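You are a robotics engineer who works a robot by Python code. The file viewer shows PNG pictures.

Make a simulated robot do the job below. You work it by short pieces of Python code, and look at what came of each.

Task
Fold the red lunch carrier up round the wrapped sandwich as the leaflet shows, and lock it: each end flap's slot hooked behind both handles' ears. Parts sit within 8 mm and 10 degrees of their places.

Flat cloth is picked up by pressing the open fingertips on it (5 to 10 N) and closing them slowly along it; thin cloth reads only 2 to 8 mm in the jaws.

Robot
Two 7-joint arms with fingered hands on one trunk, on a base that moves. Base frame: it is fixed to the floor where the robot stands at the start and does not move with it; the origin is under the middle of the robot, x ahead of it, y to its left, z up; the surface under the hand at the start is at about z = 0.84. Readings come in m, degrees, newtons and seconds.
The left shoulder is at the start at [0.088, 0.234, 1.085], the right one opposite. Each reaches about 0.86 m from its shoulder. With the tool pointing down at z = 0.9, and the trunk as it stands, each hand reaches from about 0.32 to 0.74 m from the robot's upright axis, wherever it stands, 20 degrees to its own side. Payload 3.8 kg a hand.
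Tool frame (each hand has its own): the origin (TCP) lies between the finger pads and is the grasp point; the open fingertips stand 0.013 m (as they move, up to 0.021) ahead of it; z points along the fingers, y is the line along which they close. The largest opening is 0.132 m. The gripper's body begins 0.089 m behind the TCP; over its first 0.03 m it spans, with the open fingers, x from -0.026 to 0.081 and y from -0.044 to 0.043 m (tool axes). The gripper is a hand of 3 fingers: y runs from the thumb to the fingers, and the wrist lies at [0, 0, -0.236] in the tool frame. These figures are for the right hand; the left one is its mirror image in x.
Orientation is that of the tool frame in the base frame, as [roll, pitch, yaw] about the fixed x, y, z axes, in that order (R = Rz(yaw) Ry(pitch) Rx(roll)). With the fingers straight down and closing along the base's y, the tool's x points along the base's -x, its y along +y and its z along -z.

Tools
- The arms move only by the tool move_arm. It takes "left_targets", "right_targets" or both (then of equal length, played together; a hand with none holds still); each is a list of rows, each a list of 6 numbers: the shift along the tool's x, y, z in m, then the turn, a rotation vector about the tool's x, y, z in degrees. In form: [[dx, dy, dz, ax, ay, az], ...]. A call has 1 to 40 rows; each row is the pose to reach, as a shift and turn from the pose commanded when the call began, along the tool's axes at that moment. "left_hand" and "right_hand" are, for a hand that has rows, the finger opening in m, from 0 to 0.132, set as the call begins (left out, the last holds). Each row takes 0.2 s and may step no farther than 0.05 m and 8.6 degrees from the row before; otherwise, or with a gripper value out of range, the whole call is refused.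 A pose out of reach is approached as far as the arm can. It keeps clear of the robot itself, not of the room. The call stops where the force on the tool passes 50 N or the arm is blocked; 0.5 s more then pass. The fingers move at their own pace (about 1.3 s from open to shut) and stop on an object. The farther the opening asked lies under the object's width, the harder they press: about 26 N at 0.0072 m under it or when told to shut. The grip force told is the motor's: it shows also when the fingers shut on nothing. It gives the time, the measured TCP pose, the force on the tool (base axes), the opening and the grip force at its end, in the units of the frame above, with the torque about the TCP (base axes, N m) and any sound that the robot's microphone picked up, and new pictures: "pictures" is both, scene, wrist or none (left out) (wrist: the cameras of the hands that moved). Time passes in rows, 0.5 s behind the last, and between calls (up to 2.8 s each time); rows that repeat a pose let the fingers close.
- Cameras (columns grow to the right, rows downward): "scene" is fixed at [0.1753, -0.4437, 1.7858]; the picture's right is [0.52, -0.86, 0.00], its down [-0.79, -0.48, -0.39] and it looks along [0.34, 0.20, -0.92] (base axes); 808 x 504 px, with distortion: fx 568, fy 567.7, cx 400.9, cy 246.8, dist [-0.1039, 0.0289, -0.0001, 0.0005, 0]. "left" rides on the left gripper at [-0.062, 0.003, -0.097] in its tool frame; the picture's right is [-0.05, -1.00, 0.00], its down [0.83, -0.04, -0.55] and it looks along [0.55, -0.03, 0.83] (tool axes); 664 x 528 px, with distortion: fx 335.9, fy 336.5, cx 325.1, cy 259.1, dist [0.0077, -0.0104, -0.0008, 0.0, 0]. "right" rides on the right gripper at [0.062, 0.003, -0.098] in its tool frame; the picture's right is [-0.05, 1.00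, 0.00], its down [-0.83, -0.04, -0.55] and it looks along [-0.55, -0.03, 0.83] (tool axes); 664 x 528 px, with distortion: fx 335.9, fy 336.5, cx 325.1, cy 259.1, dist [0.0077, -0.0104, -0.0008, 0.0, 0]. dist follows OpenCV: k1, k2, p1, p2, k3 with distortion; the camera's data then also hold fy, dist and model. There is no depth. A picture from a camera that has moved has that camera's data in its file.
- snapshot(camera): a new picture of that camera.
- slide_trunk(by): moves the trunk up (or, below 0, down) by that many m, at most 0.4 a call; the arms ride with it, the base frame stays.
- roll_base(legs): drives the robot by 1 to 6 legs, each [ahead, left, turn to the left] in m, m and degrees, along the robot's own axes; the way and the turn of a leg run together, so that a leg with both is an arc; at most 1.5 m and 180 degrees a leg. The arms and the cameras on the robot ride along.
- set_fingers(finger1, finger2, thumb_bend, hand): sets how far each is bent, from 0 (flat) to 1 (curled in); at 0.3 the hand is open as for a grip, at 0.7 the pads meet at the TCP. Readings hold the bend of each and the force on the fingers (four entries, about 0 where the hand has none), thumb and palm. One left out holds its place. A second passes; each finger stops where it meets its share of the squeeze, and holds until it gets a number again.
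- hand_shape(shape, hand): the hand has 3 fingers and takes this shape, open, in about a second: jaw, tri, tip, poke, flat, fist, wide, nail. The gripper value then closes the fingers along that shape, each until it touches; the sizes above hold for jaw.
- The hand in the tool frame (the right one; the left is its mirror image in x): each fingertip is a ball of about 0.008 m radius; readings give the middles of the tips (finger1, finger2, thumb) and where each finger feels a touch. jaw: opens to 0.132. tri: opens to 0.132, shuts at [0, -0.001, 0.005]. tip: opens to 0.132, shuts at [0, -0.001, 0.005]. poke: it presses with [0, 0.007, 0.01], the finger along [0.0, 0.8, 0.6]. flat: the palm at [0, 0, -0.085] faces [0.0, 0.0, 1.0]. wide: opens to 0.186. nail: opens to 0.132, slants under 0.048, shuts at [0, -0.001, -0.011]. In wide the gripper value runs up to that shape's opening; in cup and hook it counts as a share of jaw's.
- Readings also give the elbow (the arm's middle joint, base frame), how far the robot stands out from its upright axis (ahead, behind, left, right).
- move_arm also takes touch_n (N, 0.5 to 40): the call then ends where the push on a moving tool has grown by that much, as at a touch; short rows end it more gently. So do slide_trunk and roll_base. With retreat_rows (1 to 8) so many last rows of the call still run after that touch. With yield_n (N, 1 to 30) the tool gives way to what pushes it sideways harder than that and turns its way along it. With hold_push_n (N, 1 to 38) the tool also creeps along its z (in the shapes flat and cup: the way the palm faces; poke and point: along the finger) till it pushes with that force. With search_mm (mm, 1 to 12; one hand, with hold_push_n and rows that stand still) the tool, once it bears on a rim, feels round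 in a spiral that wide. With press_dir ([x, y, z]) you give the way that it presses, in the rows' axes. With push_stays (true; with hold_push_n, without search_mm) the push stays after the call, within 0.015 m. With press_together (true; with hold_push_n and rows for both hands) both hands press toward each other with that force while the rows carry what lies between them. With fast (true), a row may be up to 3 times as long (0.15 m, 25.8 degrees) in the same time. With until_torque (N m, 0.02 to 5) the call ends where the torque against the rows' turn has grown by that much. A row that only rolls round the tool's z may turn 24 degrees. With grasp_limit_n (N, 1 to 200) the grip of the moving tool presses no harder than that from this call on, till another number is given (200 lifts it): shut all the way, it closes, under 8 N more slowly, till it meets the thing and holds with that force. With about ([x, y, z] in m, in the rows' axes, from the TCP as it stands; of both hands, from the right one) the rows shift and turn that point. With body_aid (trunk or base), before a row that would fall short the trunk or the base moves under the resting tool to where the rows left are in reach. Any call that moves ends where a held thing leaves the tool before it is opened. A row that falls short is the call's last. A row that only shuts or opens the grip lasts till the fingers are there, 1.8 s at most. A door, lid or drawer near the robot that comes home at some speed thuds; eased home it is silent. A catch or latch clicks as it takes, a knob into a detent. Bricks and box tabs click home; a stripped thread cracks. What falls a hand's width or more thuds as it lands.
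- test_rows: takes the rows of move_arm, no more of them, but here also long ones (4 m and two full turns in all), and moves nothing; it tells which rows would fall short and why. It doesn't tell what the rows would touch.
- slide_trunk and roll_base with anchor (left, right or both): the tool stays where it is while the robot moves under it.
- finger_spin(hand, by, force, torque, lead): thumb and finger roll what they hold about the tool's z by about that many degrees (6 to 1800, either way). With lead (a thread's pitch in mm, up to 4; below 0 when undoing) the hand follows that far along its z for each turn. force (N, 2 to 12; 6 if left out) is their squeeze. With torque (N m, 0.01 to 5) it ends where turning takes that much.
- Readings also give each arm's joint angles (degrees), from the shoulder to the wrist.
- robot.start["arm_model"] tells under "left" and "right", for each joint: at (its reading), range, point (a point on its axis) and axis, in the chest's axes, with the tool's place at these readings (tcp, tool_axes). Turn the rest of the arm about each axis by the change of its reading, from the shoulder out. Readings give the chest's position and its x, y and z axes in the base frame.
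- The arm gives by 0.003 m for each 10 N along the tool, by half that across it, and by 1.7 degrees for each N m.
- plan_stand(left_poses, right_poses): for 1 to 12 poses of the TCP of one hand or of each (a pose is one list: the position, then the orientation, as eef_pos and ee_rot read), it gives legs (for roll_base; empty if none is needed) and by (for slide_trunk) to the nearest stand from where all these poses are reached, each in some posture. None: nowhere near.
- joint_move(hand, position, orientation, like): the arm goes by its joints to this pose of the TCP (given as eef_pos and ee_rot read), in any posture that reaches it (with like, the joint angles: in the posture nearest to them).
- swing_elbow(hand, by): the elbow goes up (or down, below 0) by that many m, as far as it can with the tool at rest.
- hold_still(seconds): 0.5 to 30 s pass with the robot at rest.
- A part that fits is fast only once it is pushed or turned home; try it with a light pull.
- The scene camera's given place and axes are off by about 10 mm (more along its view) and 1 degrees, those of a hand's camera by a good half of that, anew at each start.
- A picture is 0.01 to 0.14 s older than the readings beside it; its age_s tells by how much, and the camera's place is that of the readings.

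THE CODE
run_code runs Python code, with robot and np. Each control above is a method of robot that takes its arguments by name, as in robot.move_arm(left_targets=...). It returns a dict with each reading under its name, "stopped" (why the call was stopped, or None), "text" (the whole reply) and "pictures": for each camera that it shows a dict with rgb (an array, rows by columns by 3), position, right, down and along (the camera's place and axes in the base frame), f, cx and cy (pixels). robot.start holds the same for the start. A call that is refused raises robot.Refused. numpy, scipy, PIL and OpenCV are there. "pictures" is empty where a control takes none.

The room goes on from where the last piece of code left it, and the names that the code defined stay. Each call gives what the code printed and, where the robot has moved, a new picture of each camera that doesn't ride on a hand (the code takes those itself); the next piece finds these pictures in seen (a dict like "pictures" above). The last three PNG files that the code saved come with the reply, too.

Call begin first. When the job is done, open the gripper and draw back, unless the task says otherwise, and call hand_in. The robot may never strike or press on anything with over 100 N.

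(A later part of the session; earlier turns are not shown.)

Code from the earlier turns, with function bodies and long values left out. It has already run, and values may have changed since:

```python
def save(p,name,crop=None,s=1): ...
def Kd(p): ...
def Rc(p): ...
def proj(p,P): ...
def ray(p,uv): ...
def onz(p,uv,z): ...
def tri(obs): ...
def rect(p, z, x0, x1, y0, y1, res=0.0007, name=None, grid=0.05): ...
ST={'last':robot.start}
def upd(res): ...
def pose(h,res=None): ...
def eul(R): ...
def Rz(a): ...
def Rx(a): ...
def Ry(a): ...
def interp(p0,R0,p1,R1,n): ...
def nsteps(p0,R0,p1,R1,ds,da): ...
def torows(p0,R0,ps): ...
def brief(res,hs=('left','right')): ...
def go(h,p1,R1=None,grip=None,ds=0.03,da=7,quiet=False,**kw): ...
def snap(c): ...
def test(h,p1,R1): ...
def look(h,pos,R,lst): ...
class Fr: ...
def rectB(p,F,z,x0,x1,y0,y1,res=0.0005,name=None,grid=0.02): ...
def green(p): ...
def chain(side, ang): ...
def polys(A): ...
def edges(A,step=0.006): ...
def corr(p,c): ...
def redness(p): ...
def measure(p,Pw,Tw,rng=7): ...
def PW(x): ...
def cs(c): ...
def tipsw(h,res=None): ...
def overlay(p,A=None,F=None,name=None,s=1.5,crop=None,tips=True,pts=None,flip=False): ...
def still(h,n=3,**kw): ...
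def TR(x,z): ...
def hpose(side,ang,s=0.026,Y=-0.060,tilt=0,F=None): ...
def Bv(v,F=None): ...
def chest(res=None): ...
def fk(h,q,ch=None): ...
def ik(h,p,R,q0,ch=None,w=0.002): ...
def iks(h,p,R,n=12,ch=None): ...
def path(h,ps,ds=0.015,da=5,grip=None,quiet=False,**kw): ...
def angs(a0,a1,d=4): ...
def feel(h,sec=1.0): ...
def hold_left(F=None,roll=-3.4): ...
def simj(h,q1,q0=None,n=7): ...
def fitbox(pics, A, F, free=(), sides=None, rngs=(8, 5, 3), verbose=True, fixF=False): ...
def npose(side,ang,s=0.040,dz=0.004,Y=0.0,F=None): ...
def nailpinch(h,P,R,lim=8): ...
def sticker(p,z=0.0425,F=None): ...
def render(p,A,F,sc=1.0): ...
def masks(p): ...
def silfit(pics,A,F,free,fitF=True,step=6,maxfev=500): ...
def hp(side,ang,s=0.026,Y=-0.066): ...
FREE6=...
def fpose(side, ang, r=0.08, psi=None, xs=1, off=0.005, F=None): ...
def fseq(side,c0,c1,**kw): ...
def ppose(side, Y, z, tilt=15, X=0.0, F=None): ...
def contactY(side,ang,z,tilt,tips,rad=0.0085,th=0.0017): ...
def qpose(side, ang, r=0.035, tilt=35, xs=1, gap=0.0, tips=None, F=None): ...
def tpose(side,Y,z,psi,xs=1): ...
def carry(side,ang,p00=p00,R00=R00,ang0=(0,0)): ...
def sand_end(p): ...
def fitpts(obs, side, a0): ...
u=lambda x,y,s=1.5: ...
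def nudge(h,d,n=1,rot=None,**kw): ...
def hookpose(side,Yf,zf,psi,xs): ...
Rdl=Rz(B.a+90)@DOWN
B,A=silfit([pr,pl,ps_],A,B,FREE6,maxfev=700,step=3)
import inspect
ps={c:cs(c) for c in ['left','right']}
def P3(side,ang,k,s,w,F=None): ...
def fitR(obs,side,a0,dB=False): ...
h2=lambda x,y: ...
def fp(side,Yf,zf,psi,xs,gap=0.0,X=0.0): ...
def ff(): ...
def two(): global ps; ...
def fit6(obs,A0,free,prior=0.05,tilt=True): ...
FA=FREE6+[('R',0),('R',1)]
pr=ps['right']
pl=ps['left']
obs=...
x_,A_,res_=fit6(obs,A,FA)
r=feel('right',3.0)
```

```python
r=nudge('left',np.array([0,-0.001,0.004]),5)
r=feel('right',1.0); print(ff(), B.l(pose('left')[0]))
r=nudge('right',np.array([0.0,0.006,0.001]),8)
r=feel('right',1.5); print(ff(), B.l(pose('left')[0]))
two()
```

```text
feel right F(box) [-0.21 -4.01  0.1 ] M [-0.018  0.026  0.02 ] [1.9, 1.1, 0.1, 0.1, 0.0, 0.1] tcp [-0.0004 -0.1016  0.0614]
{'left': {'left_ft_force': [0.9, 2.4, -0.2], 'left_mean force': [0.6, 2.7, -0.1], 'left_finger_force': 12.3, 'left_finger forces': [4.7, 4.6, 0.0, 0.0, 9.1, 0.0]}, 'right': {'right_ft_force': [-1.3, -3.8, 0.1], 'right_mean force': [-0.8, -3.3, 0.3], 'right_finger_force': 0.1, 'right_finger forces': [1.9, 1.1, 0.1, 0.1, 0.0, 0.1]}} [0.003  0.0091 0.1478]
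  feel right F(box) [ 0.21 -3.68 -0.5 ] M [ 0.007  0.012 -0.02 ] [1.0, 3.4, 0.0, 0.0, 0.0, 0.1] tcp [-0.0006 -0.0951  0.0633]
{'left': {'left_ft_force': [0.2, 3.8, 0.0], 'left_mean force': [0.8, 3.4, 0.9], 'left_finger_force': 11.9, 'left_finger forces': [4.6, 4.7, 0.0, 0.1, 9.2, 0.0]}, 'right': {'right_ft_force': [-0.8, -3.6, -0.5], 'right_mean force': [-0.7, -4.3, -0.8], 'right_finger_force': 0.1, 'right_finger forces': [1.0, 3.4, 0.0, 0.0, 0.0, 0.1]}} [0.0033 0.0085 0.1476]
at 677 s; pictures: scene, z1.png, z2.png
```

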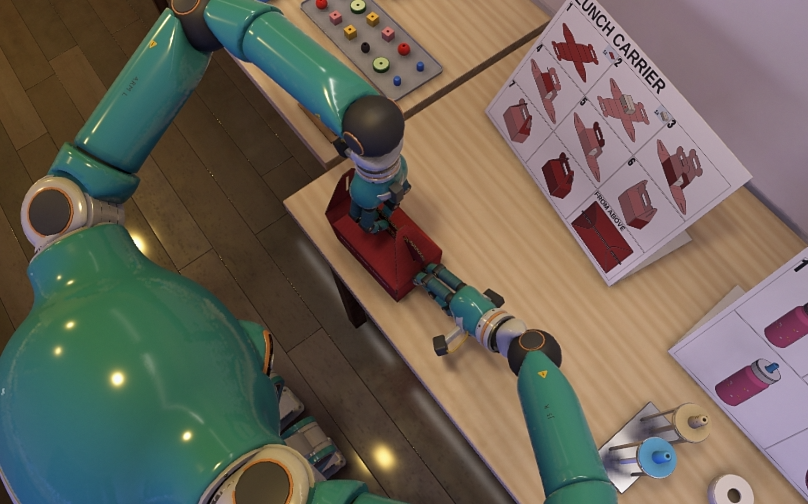

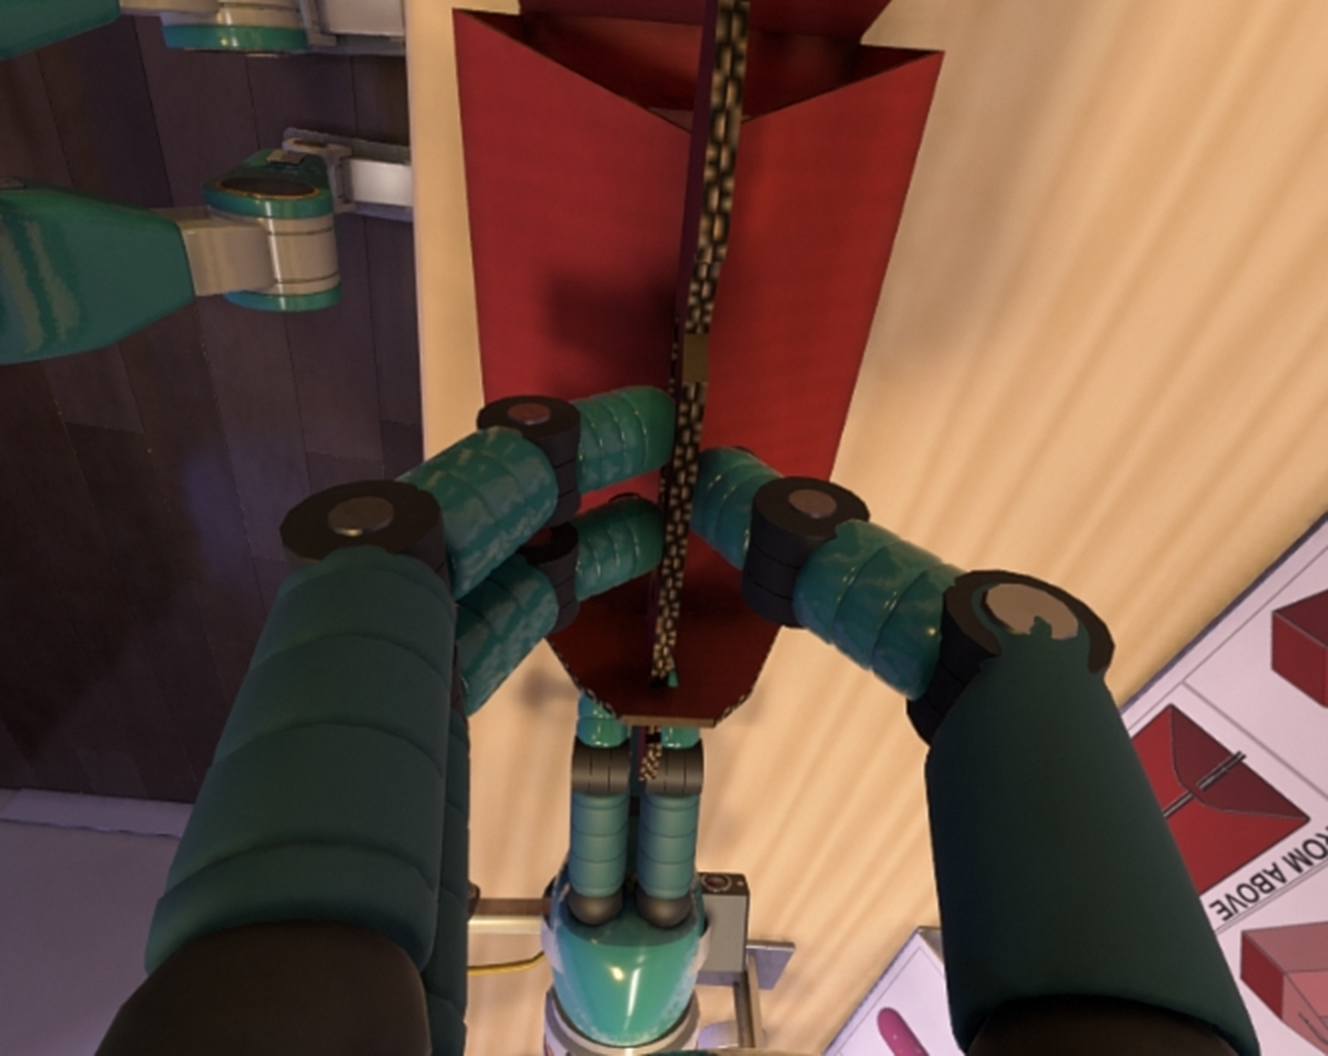

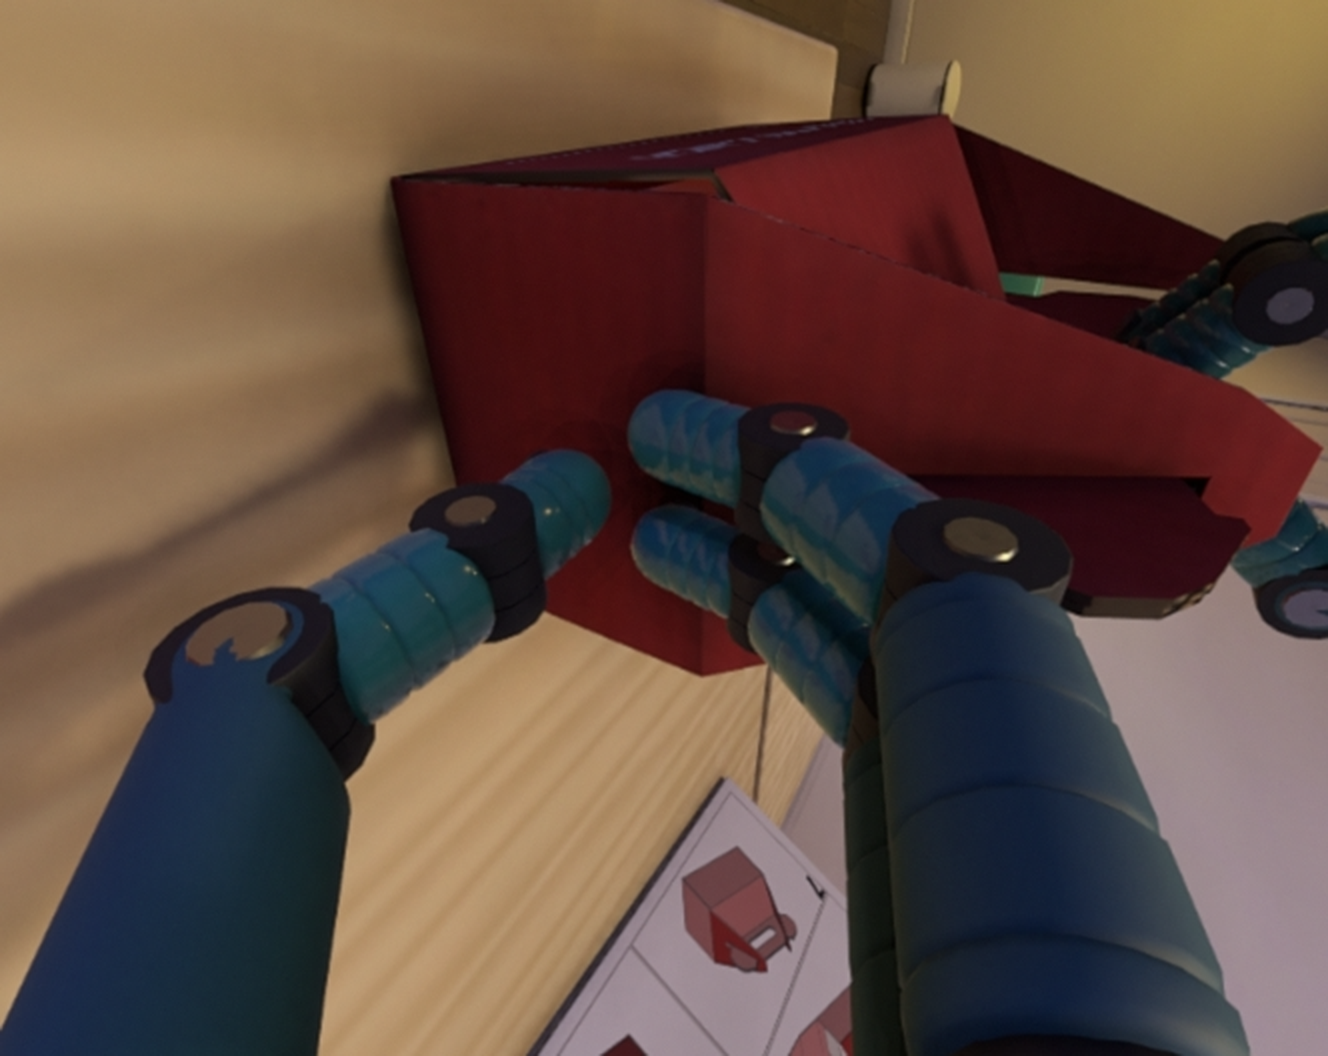

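```python
pr=ps['right']; pl=ps['left']
obs=[(pr,'R',0,0,-49.5,h2(393,180)),(pr,'R',1,0,-49.5,h2(706,195)),(pr,'R',1,0,49.5,h2(702,675)),(pr,'R',1,87,-19,h2(1240,386)),(pr,'R',1,103,-9,h2(1321,448)),(pr,'R',1,103,9,h2(1277,533)),(pr,'R',1,87.5,-3.2,h2(1211,478)),
(pr,'near',0,70,78,h2(716,173)),(pr,'near',0,70,-78,h2(948,116)),(pr,'near',2,33,85.5,h2(1100,597)),(pr,'near',2,43,81,h2(1168,597)),(pr,'near',2,52.5,57,h2(1249,527)),
(pl,'near',0,70,-78,h2(454,9)),(pl,'far',0,70,78,h2(944,51)),(pl,'near',1,59,-62.5,h2(690,131)),(pl,'R',1,103,-9,h2(622,716)),(pl,'R',1,103,9,h2(716,719))]
x_,A_,res_=fit6(obs,A,FA); print(x_,{k:np.array(v).tolist() for k,v in A_.items()},res_)
print('ridge',P3('near',A_['near'],2,0,0), 'slot end',P3('R',A_['R'],1,87.5,0))
for i in range(4):
    r=nudge('right',np.array([0.0,-0.002,0.0]),2)
    r=feel('right',1.5); print(ff()['left']['left_mean force'])
two()
```

```text
[ 2.3  5.5  1.2 -1.1  2.3] {'far': [88.3, 61.8, -57.4], 'near': [87.9, 61.9, -61.6], 'L': [69.7, 25.2], 'R': [90.3, 27.0]} [ 0.8  1.4  3.3  1.1  1.5 -0.5  1.4  1.7 -2.4 -1.4 -4.3  0.2 -2.1 -1.8  0.9  0.2 -1.9  1.7 -4.5 -1.1  5.   0.3 -0.7  1.  -2.6 -0.4 -0.4  0.4  1.2
  0.3 -2.2  2.8 -3.7  3.4]
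ridge [-0.0016  0.      0.1016] slot end [ 0.     -0.0395  0.1498]
  feel right F(box) [ 0.94 -2.96  0.  ] M [ 0.017  0.015 -0.03 ] [0.1, 2.7, 0.1, 0.0, 0.0, 0.0] tcp [ 0.     -0.0958  0.0635]
[1.0, 3.0, 0.9]
  feel right F(box) [-0.72 -1.14  0.4 ] M [-0.023  0.045  0.   ] [0.1, 0.6, 0.0, 0.0, 0.1, 0.1] tcp [ 0.0015 -0.0976  0.0627]
[0.2, 1.4, 0.0]
  feel right F(box) [ 0.63 -0.76  0.  ] M [ 0.014 -0.048 -0.04 ] [0.1, 0.1, 0.0, 0.1, 0.0, 0.1] tcp [ 0.0005 -0.0989  0.0635]
[0.2, 0.5, 0.1]
  feel right F(box) [ 0.22 -0.04  1.  ] M [-0.003  0.01   0.03 ] [0.0, 0.0, 0.0, 0.0, 0.1, 0.0] tcp [ 0.0007 -0.1023  0.0634]
[0.2, 0.2, -0.2]
at 686 s; pictures: scene, z1.png, z2.png
```

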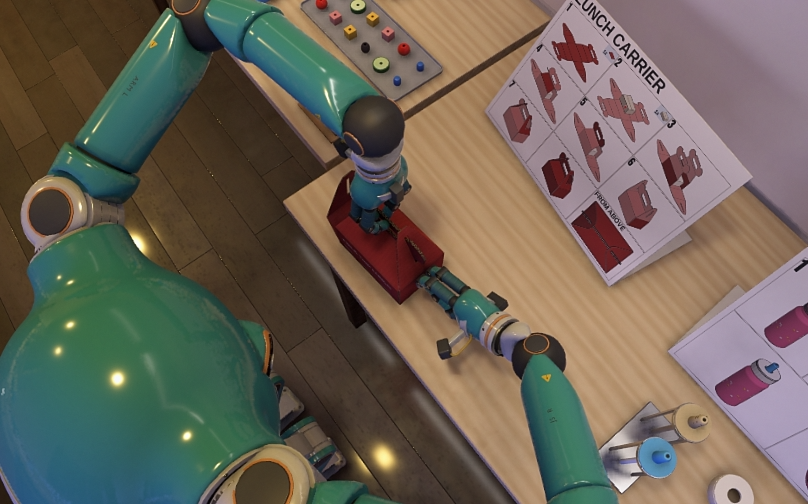

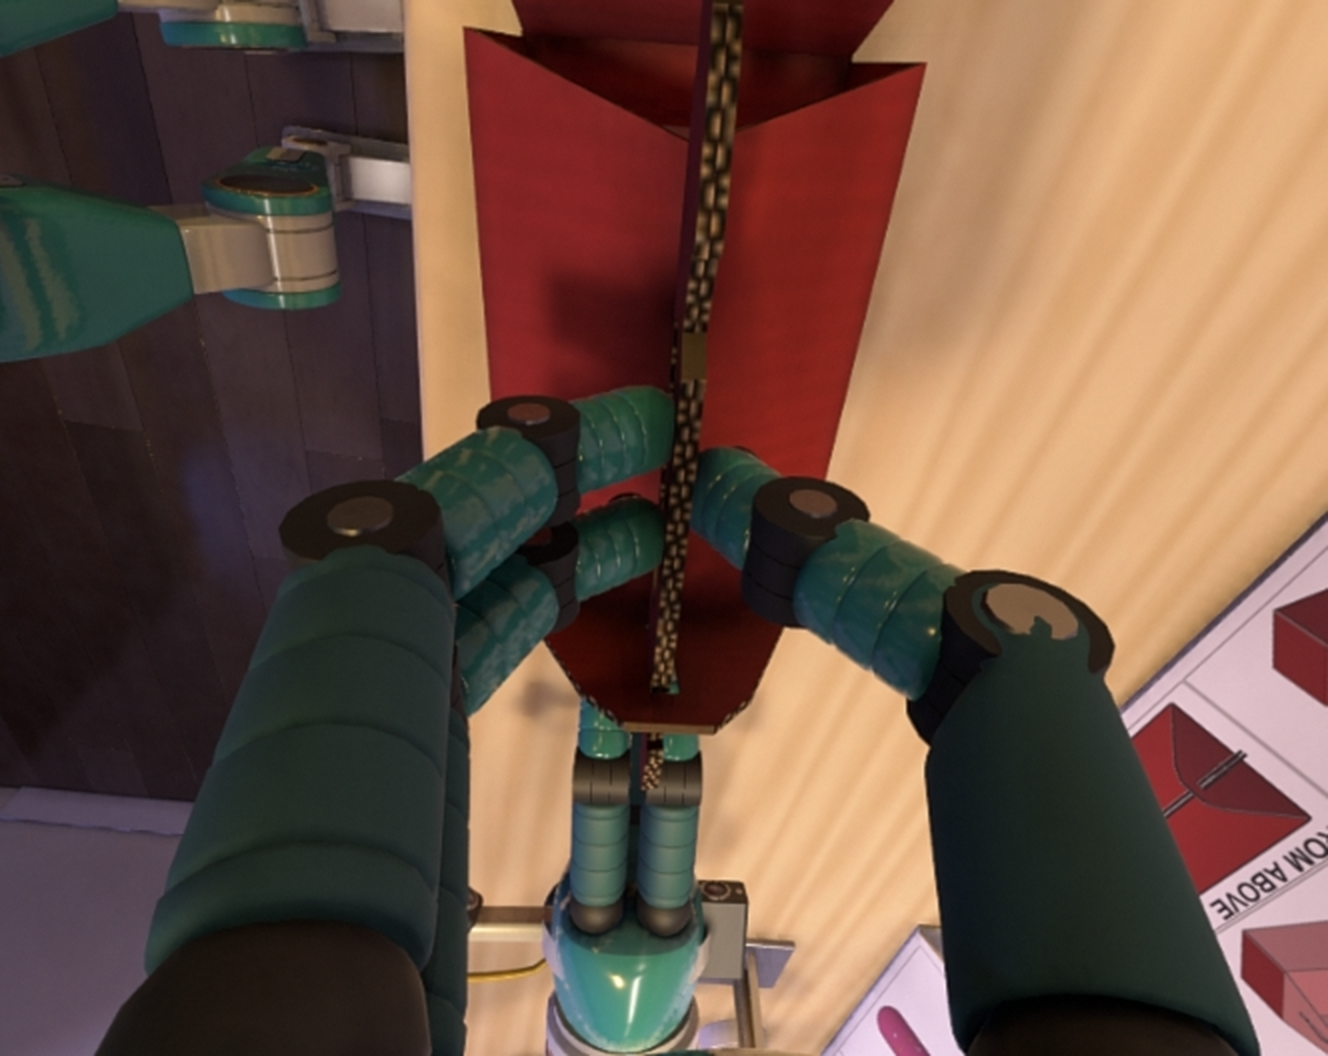

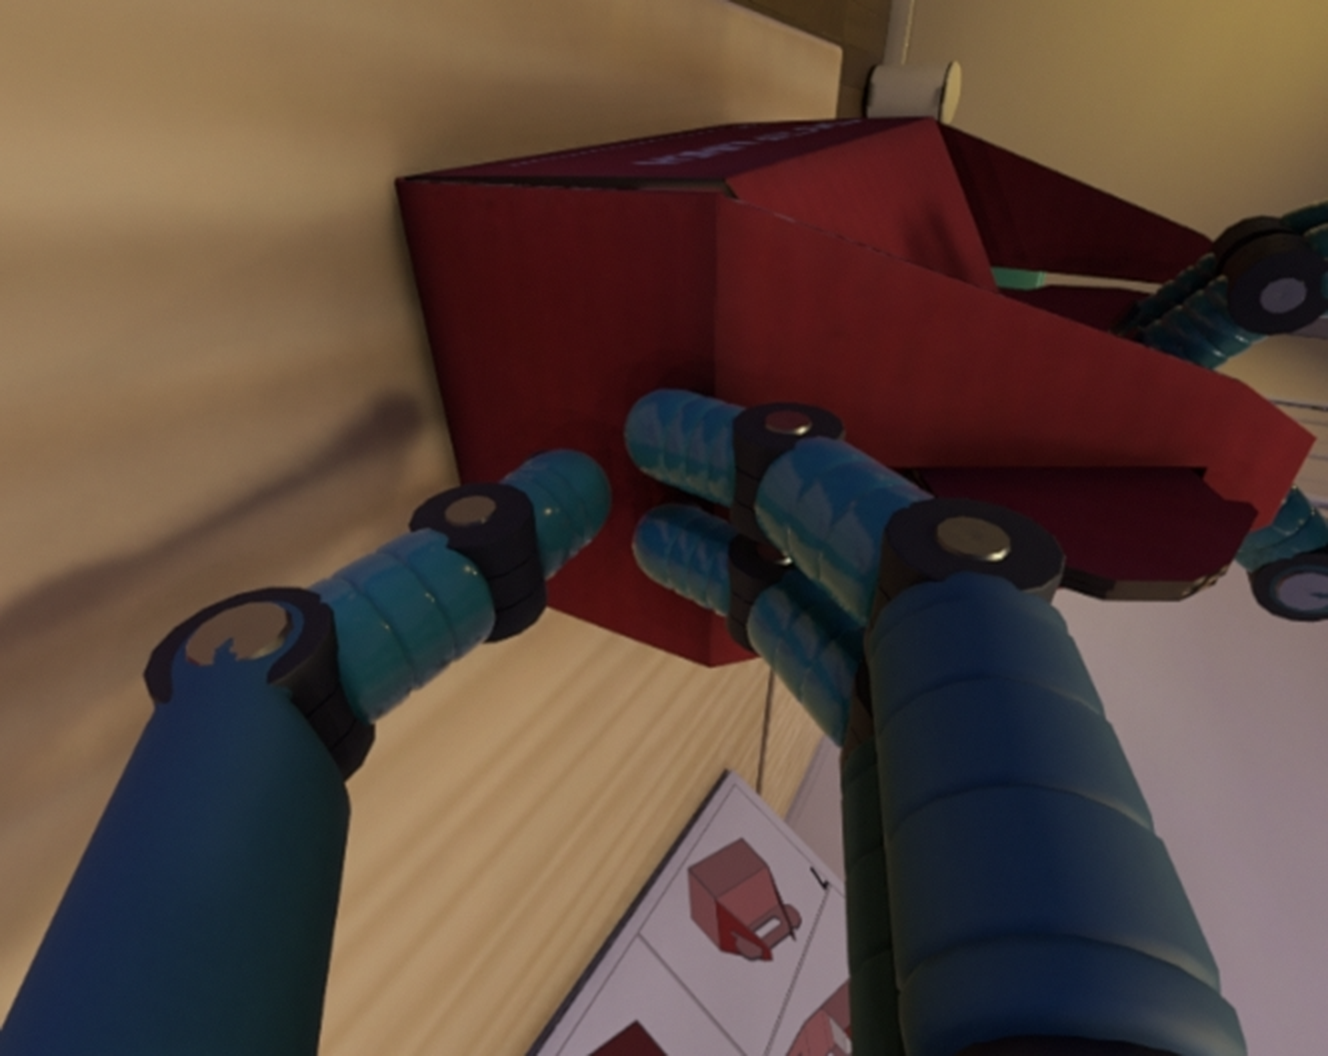

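```python
r=nudge('right',np.array([0,-0.025,0.004]),5)
r=path('right',[fp('R',-0.15,0.12,42,-1),fp('R',-0.145,0.18,58,-1)],ds=0.015,da=4)
two(); print(ST['last']['right_joints'] if 'right_joints' in ST['last'] else [k for k in ST['last']])
```

```text
right [ 0.4398 -0.3594  1.022 ] [148.2  -0.3 163.9] F [-0.1, -0.4, 0.9] gap 0.0024 gf 0.0
['stopped', 'text', 'time_s', 'left_eef_pos', 'left_ee_rot', 'left_ft_force', 'left_moment', 'left_finger_gap', 'left_finger_force', 'left_shape', 'left_bend', 'left_finger forces', 'left_fingertips', 'left_touch', 'left_joint angles', 'left_elbow', 'right_eef_pos', 'right_ee_rot', 'right_ft_force', 'right_moment', 'right_finger_gap', 'right_finger_force', 'right_shape', 'right_bend', 'right_finger forces', 'right_fingertips', 'right_joint angles', 'right_elbow', "right joints allow a turn about the tool's z of", 'trunk travel left (down, up)', 'robot x, y, heading', 'stands out', 'chest position', 'chest axes', 'pictures']
at 690 s; pictures: scene, z1.png, z2.png
```

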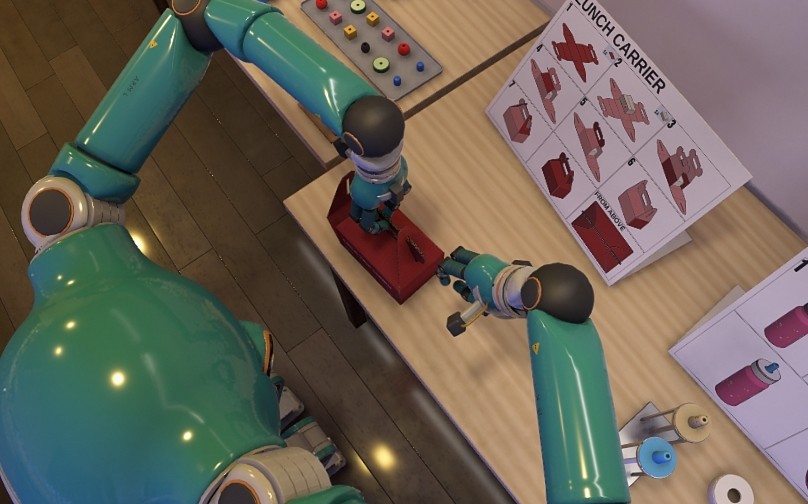

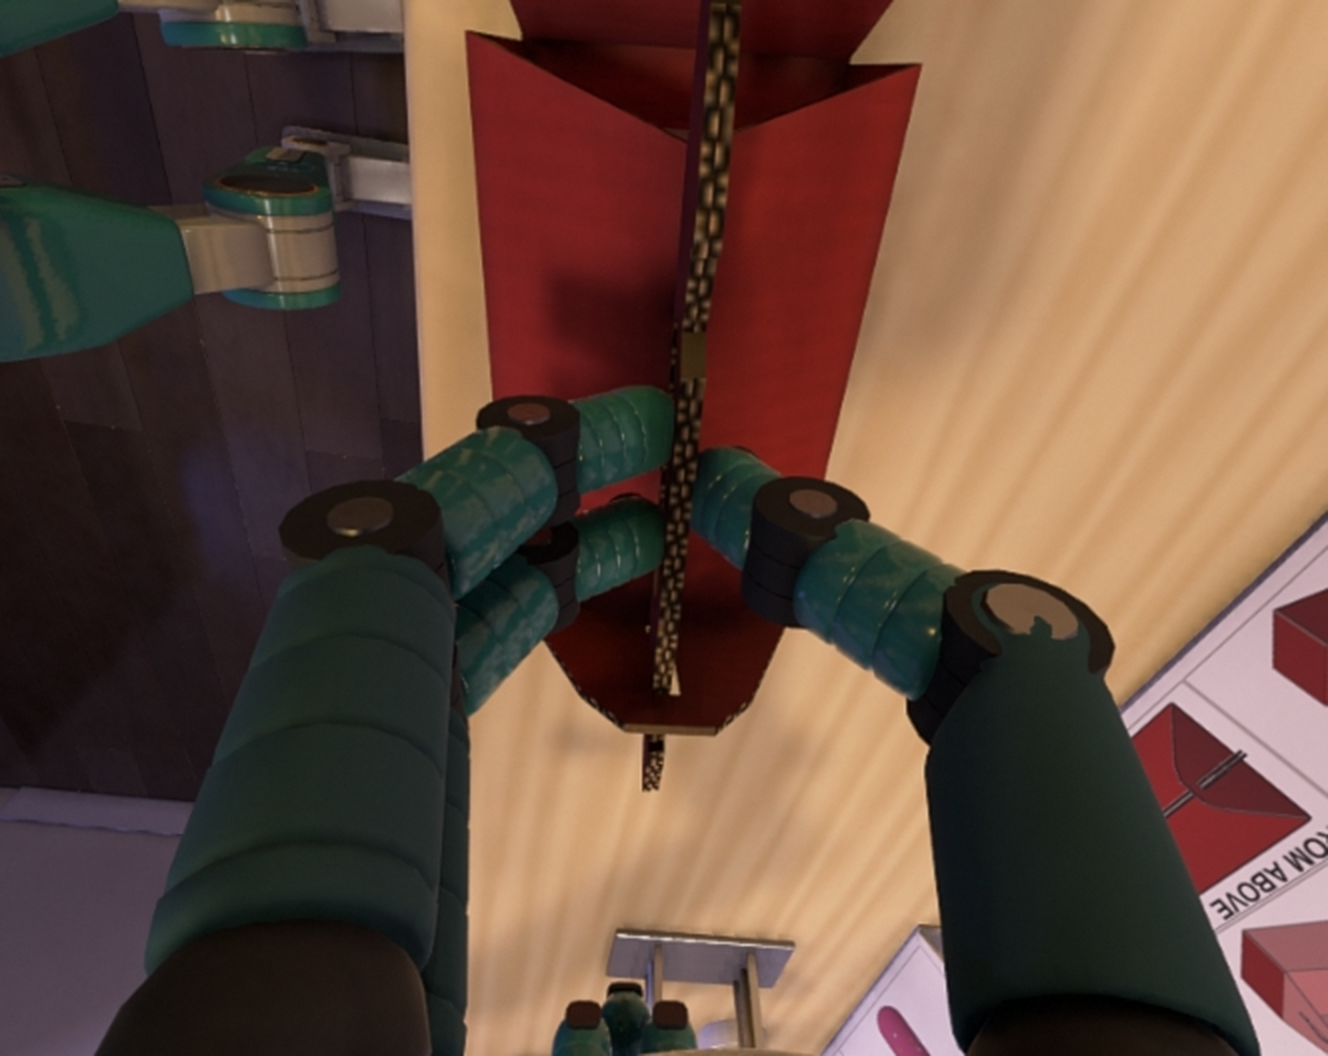

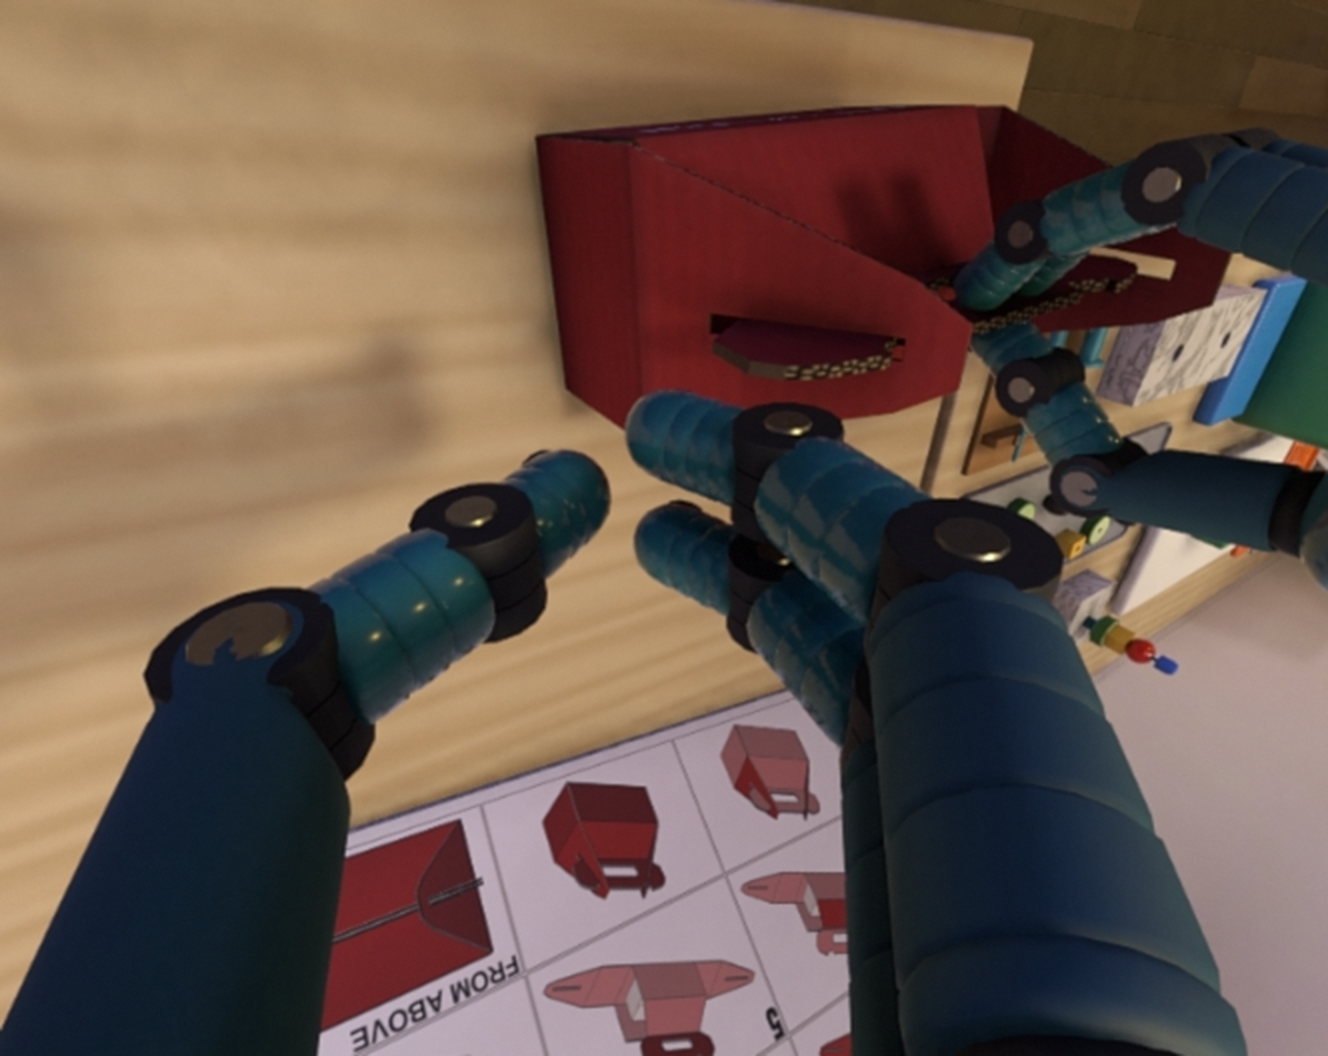

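```python
r=still('left',4,left_hand=0.012)
r=still('left',4,left_hand=0.03)
r=nudge('left',np.array([0,0,0.07]),7)
print(ST['last']['left_joint angles'],ST['last']['right_joint angles'])
two()
```

```text
left [ 0.4875 -0.208   0.9876] [-179.8   -0.1 -105.8] F [0.0, -0.3, 1.1] gap 0.0093 gf 0.0
left [ 0.4874 -0.208   0.9875] [-179.8   -0.1 -105.8] F [0.2, 0.6, -0.7] gap 0.0295 gf 0.0
[134.8, 45.5, -74.5, 96.8, -64.8, 96.3, 85.0] [144.1, 90.4, -108.6, 116.9, -43.6, 61.2, 131.1]
at 694 s; pictures: scene, z1.png, z2.png
```

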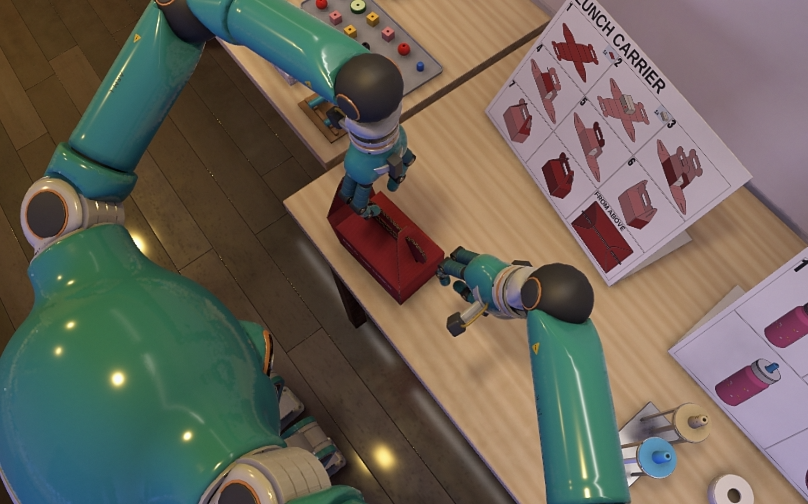

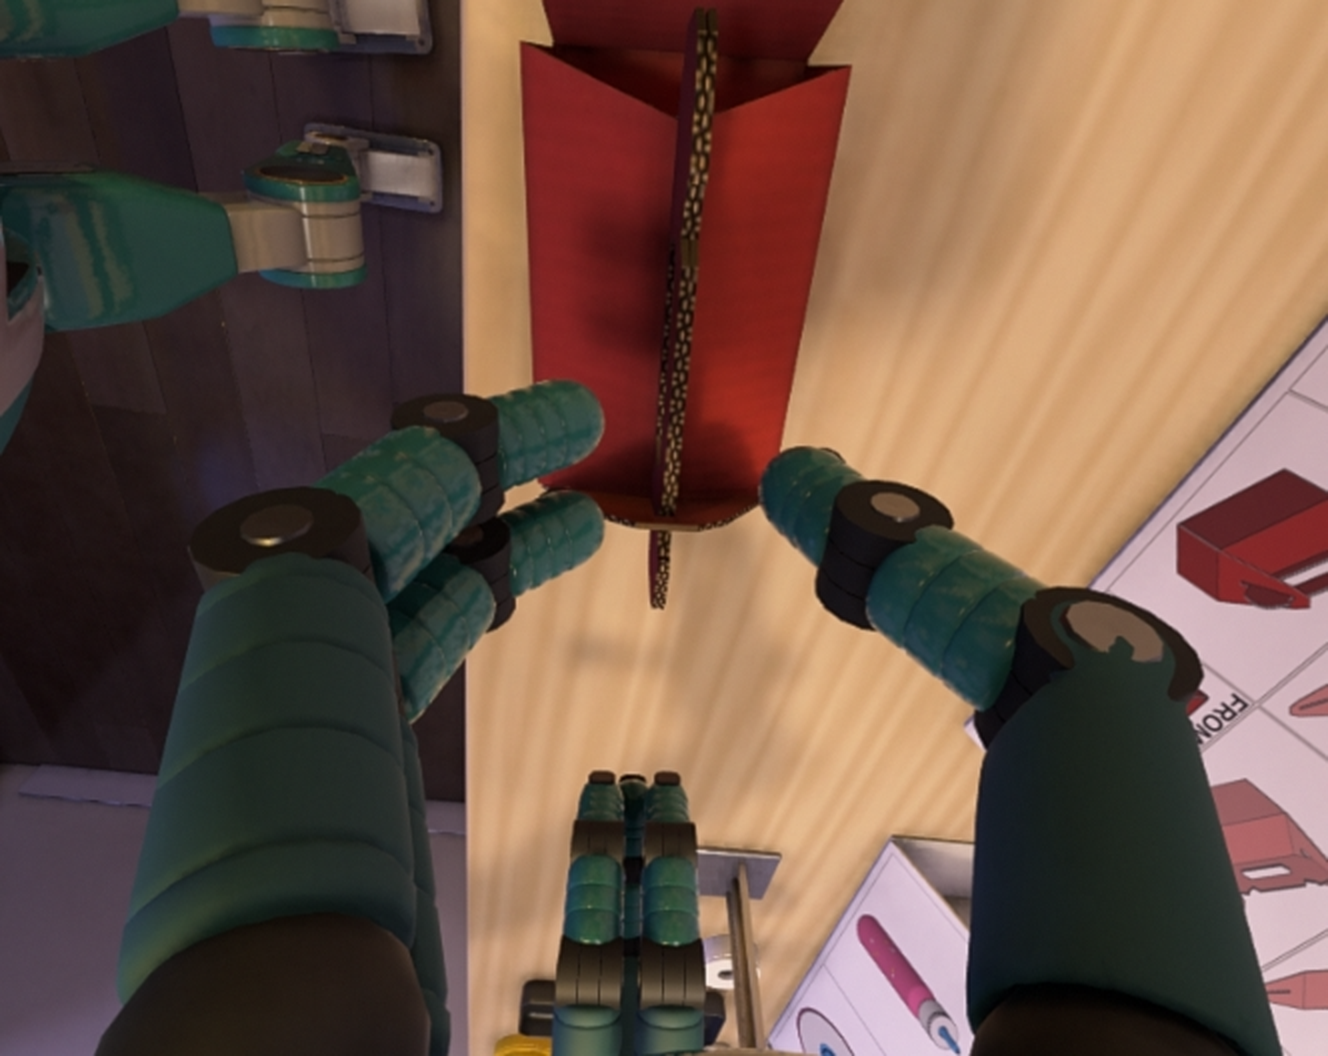

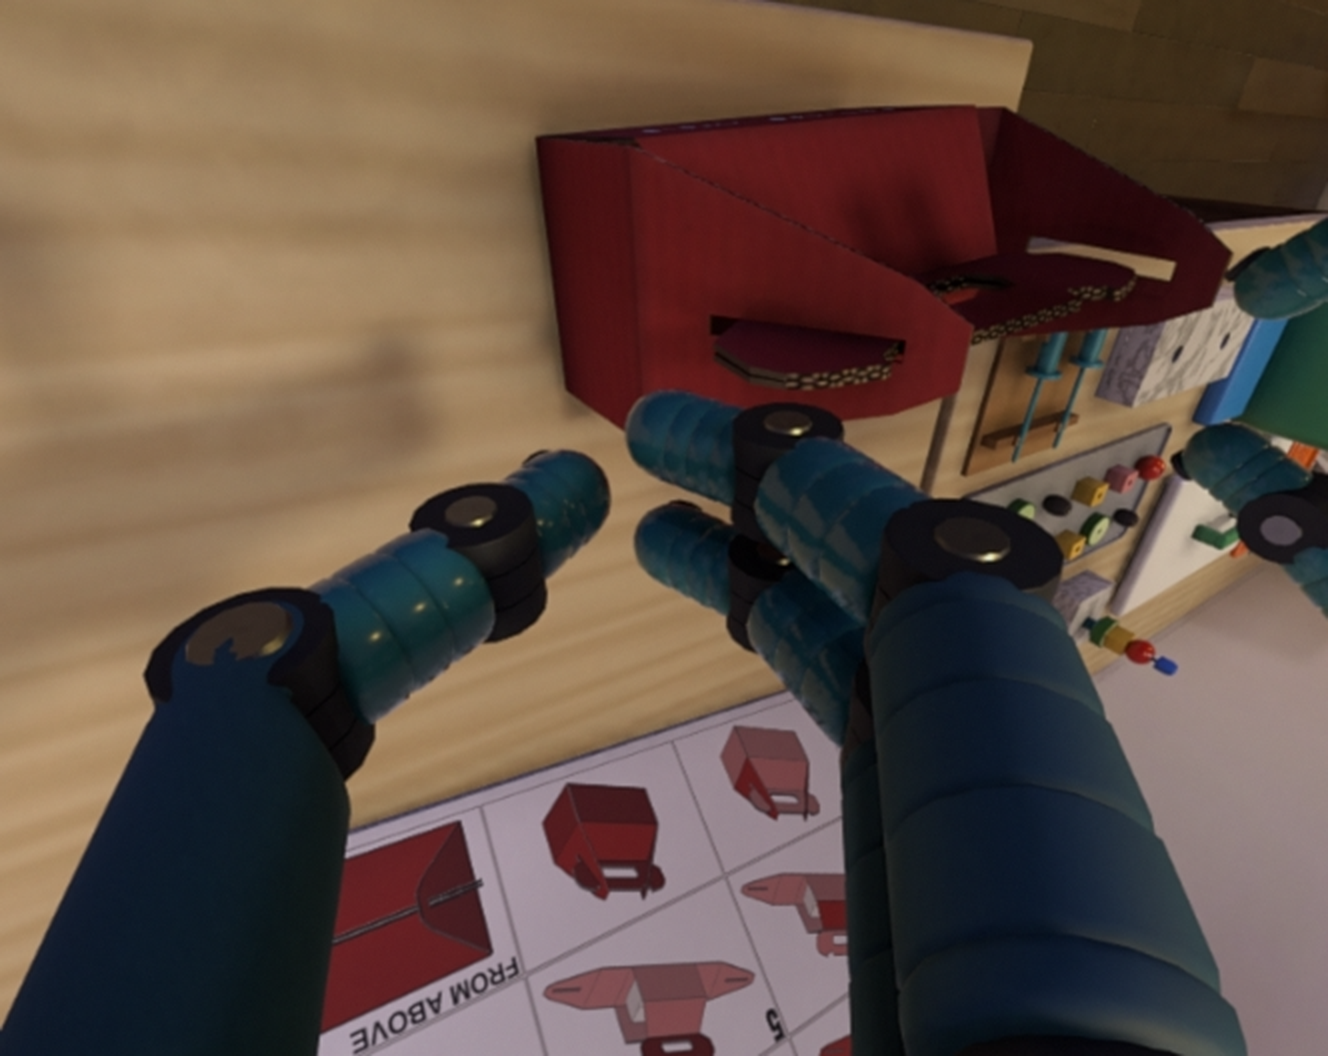

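```python
r=go('left',B.w(np.array([0.0,0.13,0.25])),Rdl,ds=0.02)
ps={c:cs(c) for c in ['left','right','scene']}
A.update({'far':[90,57,-57],'near':[90,57,-57],'R':[89,29]})
B2,A2=silfit([ps['left'],ps['right']],A,B,FREE6+[('R',0),('R',1),('L',0),('L',1)],maxfev=900,step=2)
print(B2.__dict__,{k:np.round(v,1).tolist() for k,v in A2.items()})
overlay(ps['left'],A2,F=B2,name='/tmp/o1.png',s=2); overlay(ps['right'],A2,F=B2,name='/tmp/o2.png',s=2)
```

```text
left [ 0.5174 -0.0902  1.0917] [-180.     0.  -105.8] F [0.5, -0.5, -0.7] gap 0.0295 gf 0.1
cost 17130->13872 [ 0.4848 -0.2166] -16.24 shift [ 3.5673 -1.5476  0.    ] {'far': [90.7, 58.0, -56.8], 'near': [89.1, 56.9, -56.5], 'L': [69.0, 28.5], 'R': [89.1, 28.1]}
{'o': array([ 0.4848, -0.2166,  0.84  ]), 'a': np.float64(-16.243212843143244), 'R': array([[ 0.9601,  0.2797,  0.    ],
       [-0.2797,  0.9601, -0.    ],
       [-0.    ,  0.    ,  1.    ]])} {'far': [90.7, 58.0, -56.8], 'near': [89.1, 56.9, -56.5], 'L': [69.0, 28.5], 'R': [89.1, 28.1]}
at 696 s; pictures: scene, o1.png, o2.png
```

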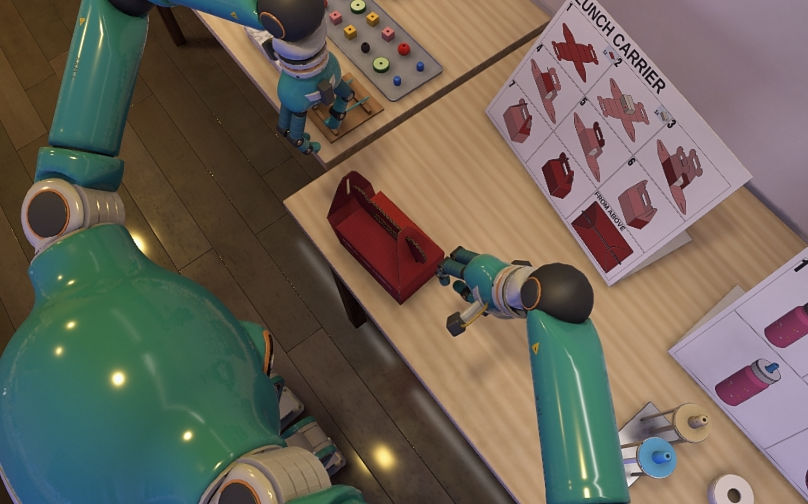

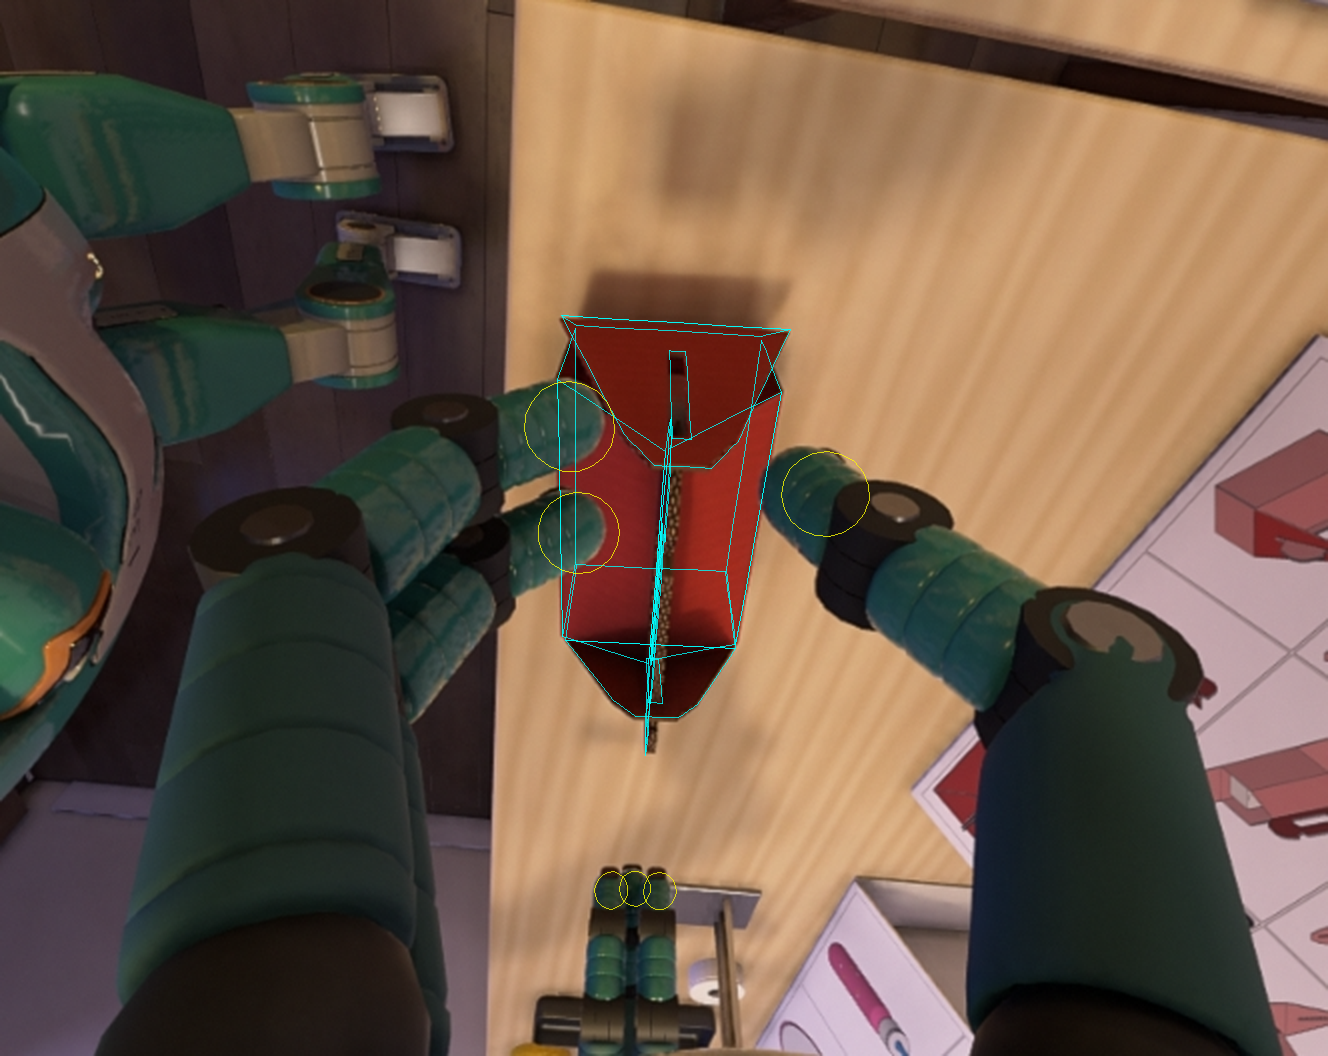

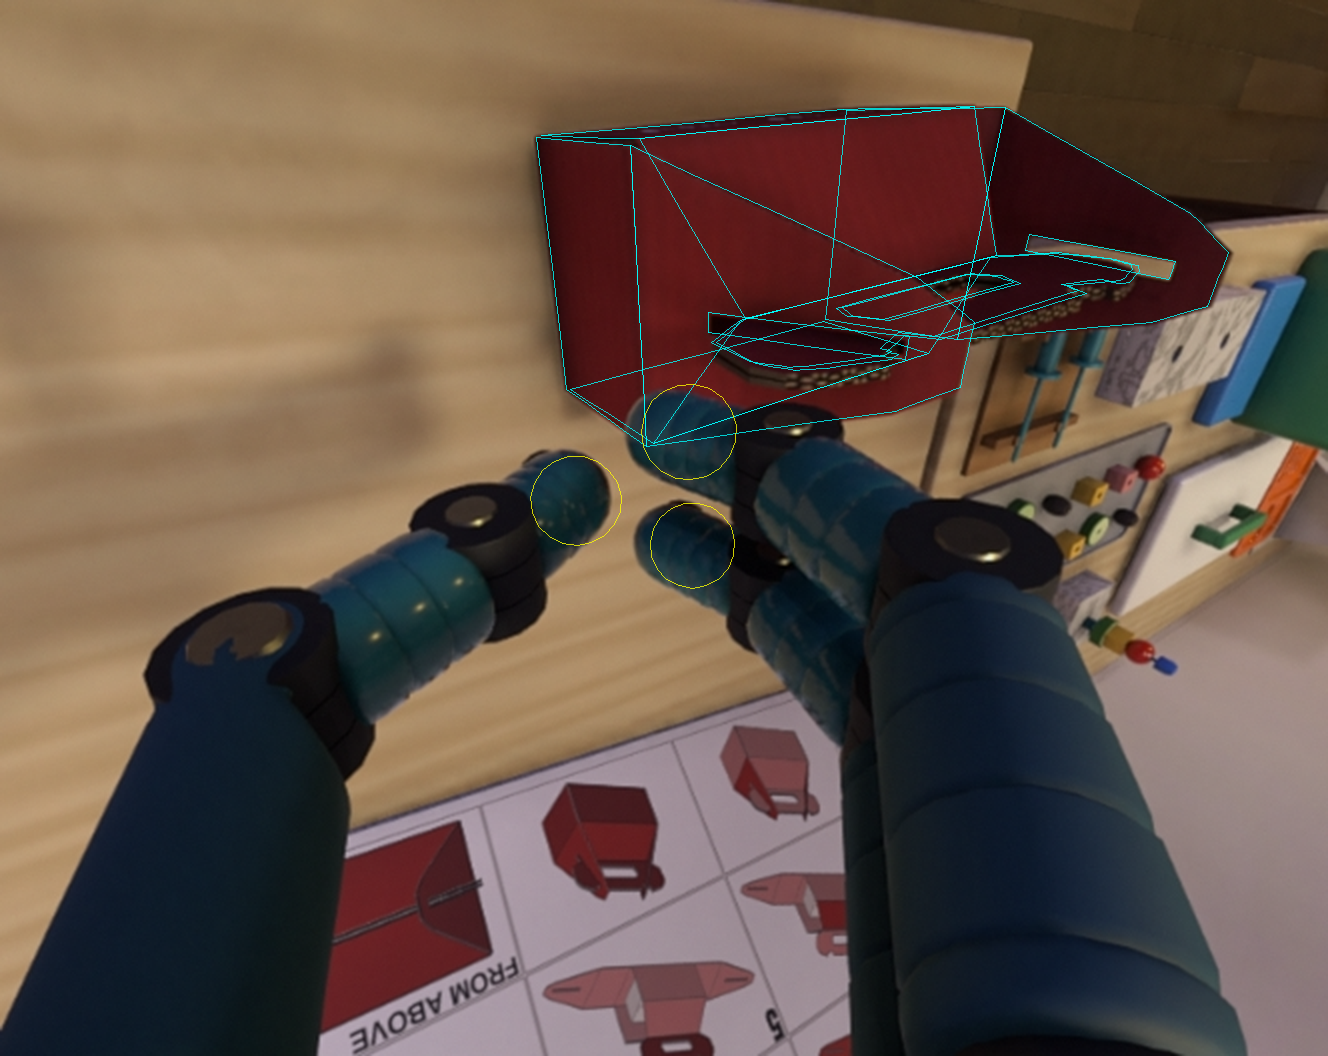

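```python
B,A=B2,A2
print(np.round(B.l(fp('L',0.14,0.066,30,1)[0]),3), np.round(B.R.T@fp('L',0.14,0.066,30,1)[1],2))
p0,R0_=pose('left')
seqL=[(B.w(np.array([0,0.17,0.22])),fp('L',0.17,0.2,50,1)[1]),fp('L',0.155,0.13,40,1),fp('L',0.135,0.066,30,1)]
q=np.array(ST['last']['left_joint angles'])
t_=test('left',*seqL[0]); t_=test('left',*seqL[2])
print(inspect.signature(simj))
for pp_,RR_ in seqL:
    s_=ik('left',pp_,RR_,q); print(s_)
```

```text
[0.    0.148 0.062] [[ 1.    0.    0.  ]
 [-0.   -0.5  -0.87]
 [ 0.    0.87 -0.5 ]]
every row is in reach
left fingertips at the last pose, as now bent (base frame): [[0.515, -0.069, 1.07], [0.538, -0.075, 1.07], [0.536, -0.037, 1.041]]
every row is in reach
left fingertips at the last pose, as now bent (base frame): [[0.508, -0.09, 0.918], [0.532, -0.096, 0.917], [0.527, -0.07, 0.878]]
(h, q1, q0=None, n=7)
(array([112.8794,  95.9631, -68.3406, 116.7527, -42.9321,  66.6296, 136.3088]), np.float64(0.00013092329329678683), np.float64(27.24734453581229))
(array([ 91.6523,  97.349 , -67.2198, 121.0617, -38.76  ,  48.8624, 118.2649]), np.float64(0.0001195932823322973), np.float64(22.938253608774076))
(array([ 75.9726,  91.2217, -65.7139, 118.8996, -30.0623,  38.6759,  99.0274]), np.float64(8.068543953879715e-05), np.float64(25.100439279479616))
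at 696 s; pictures: scene
```

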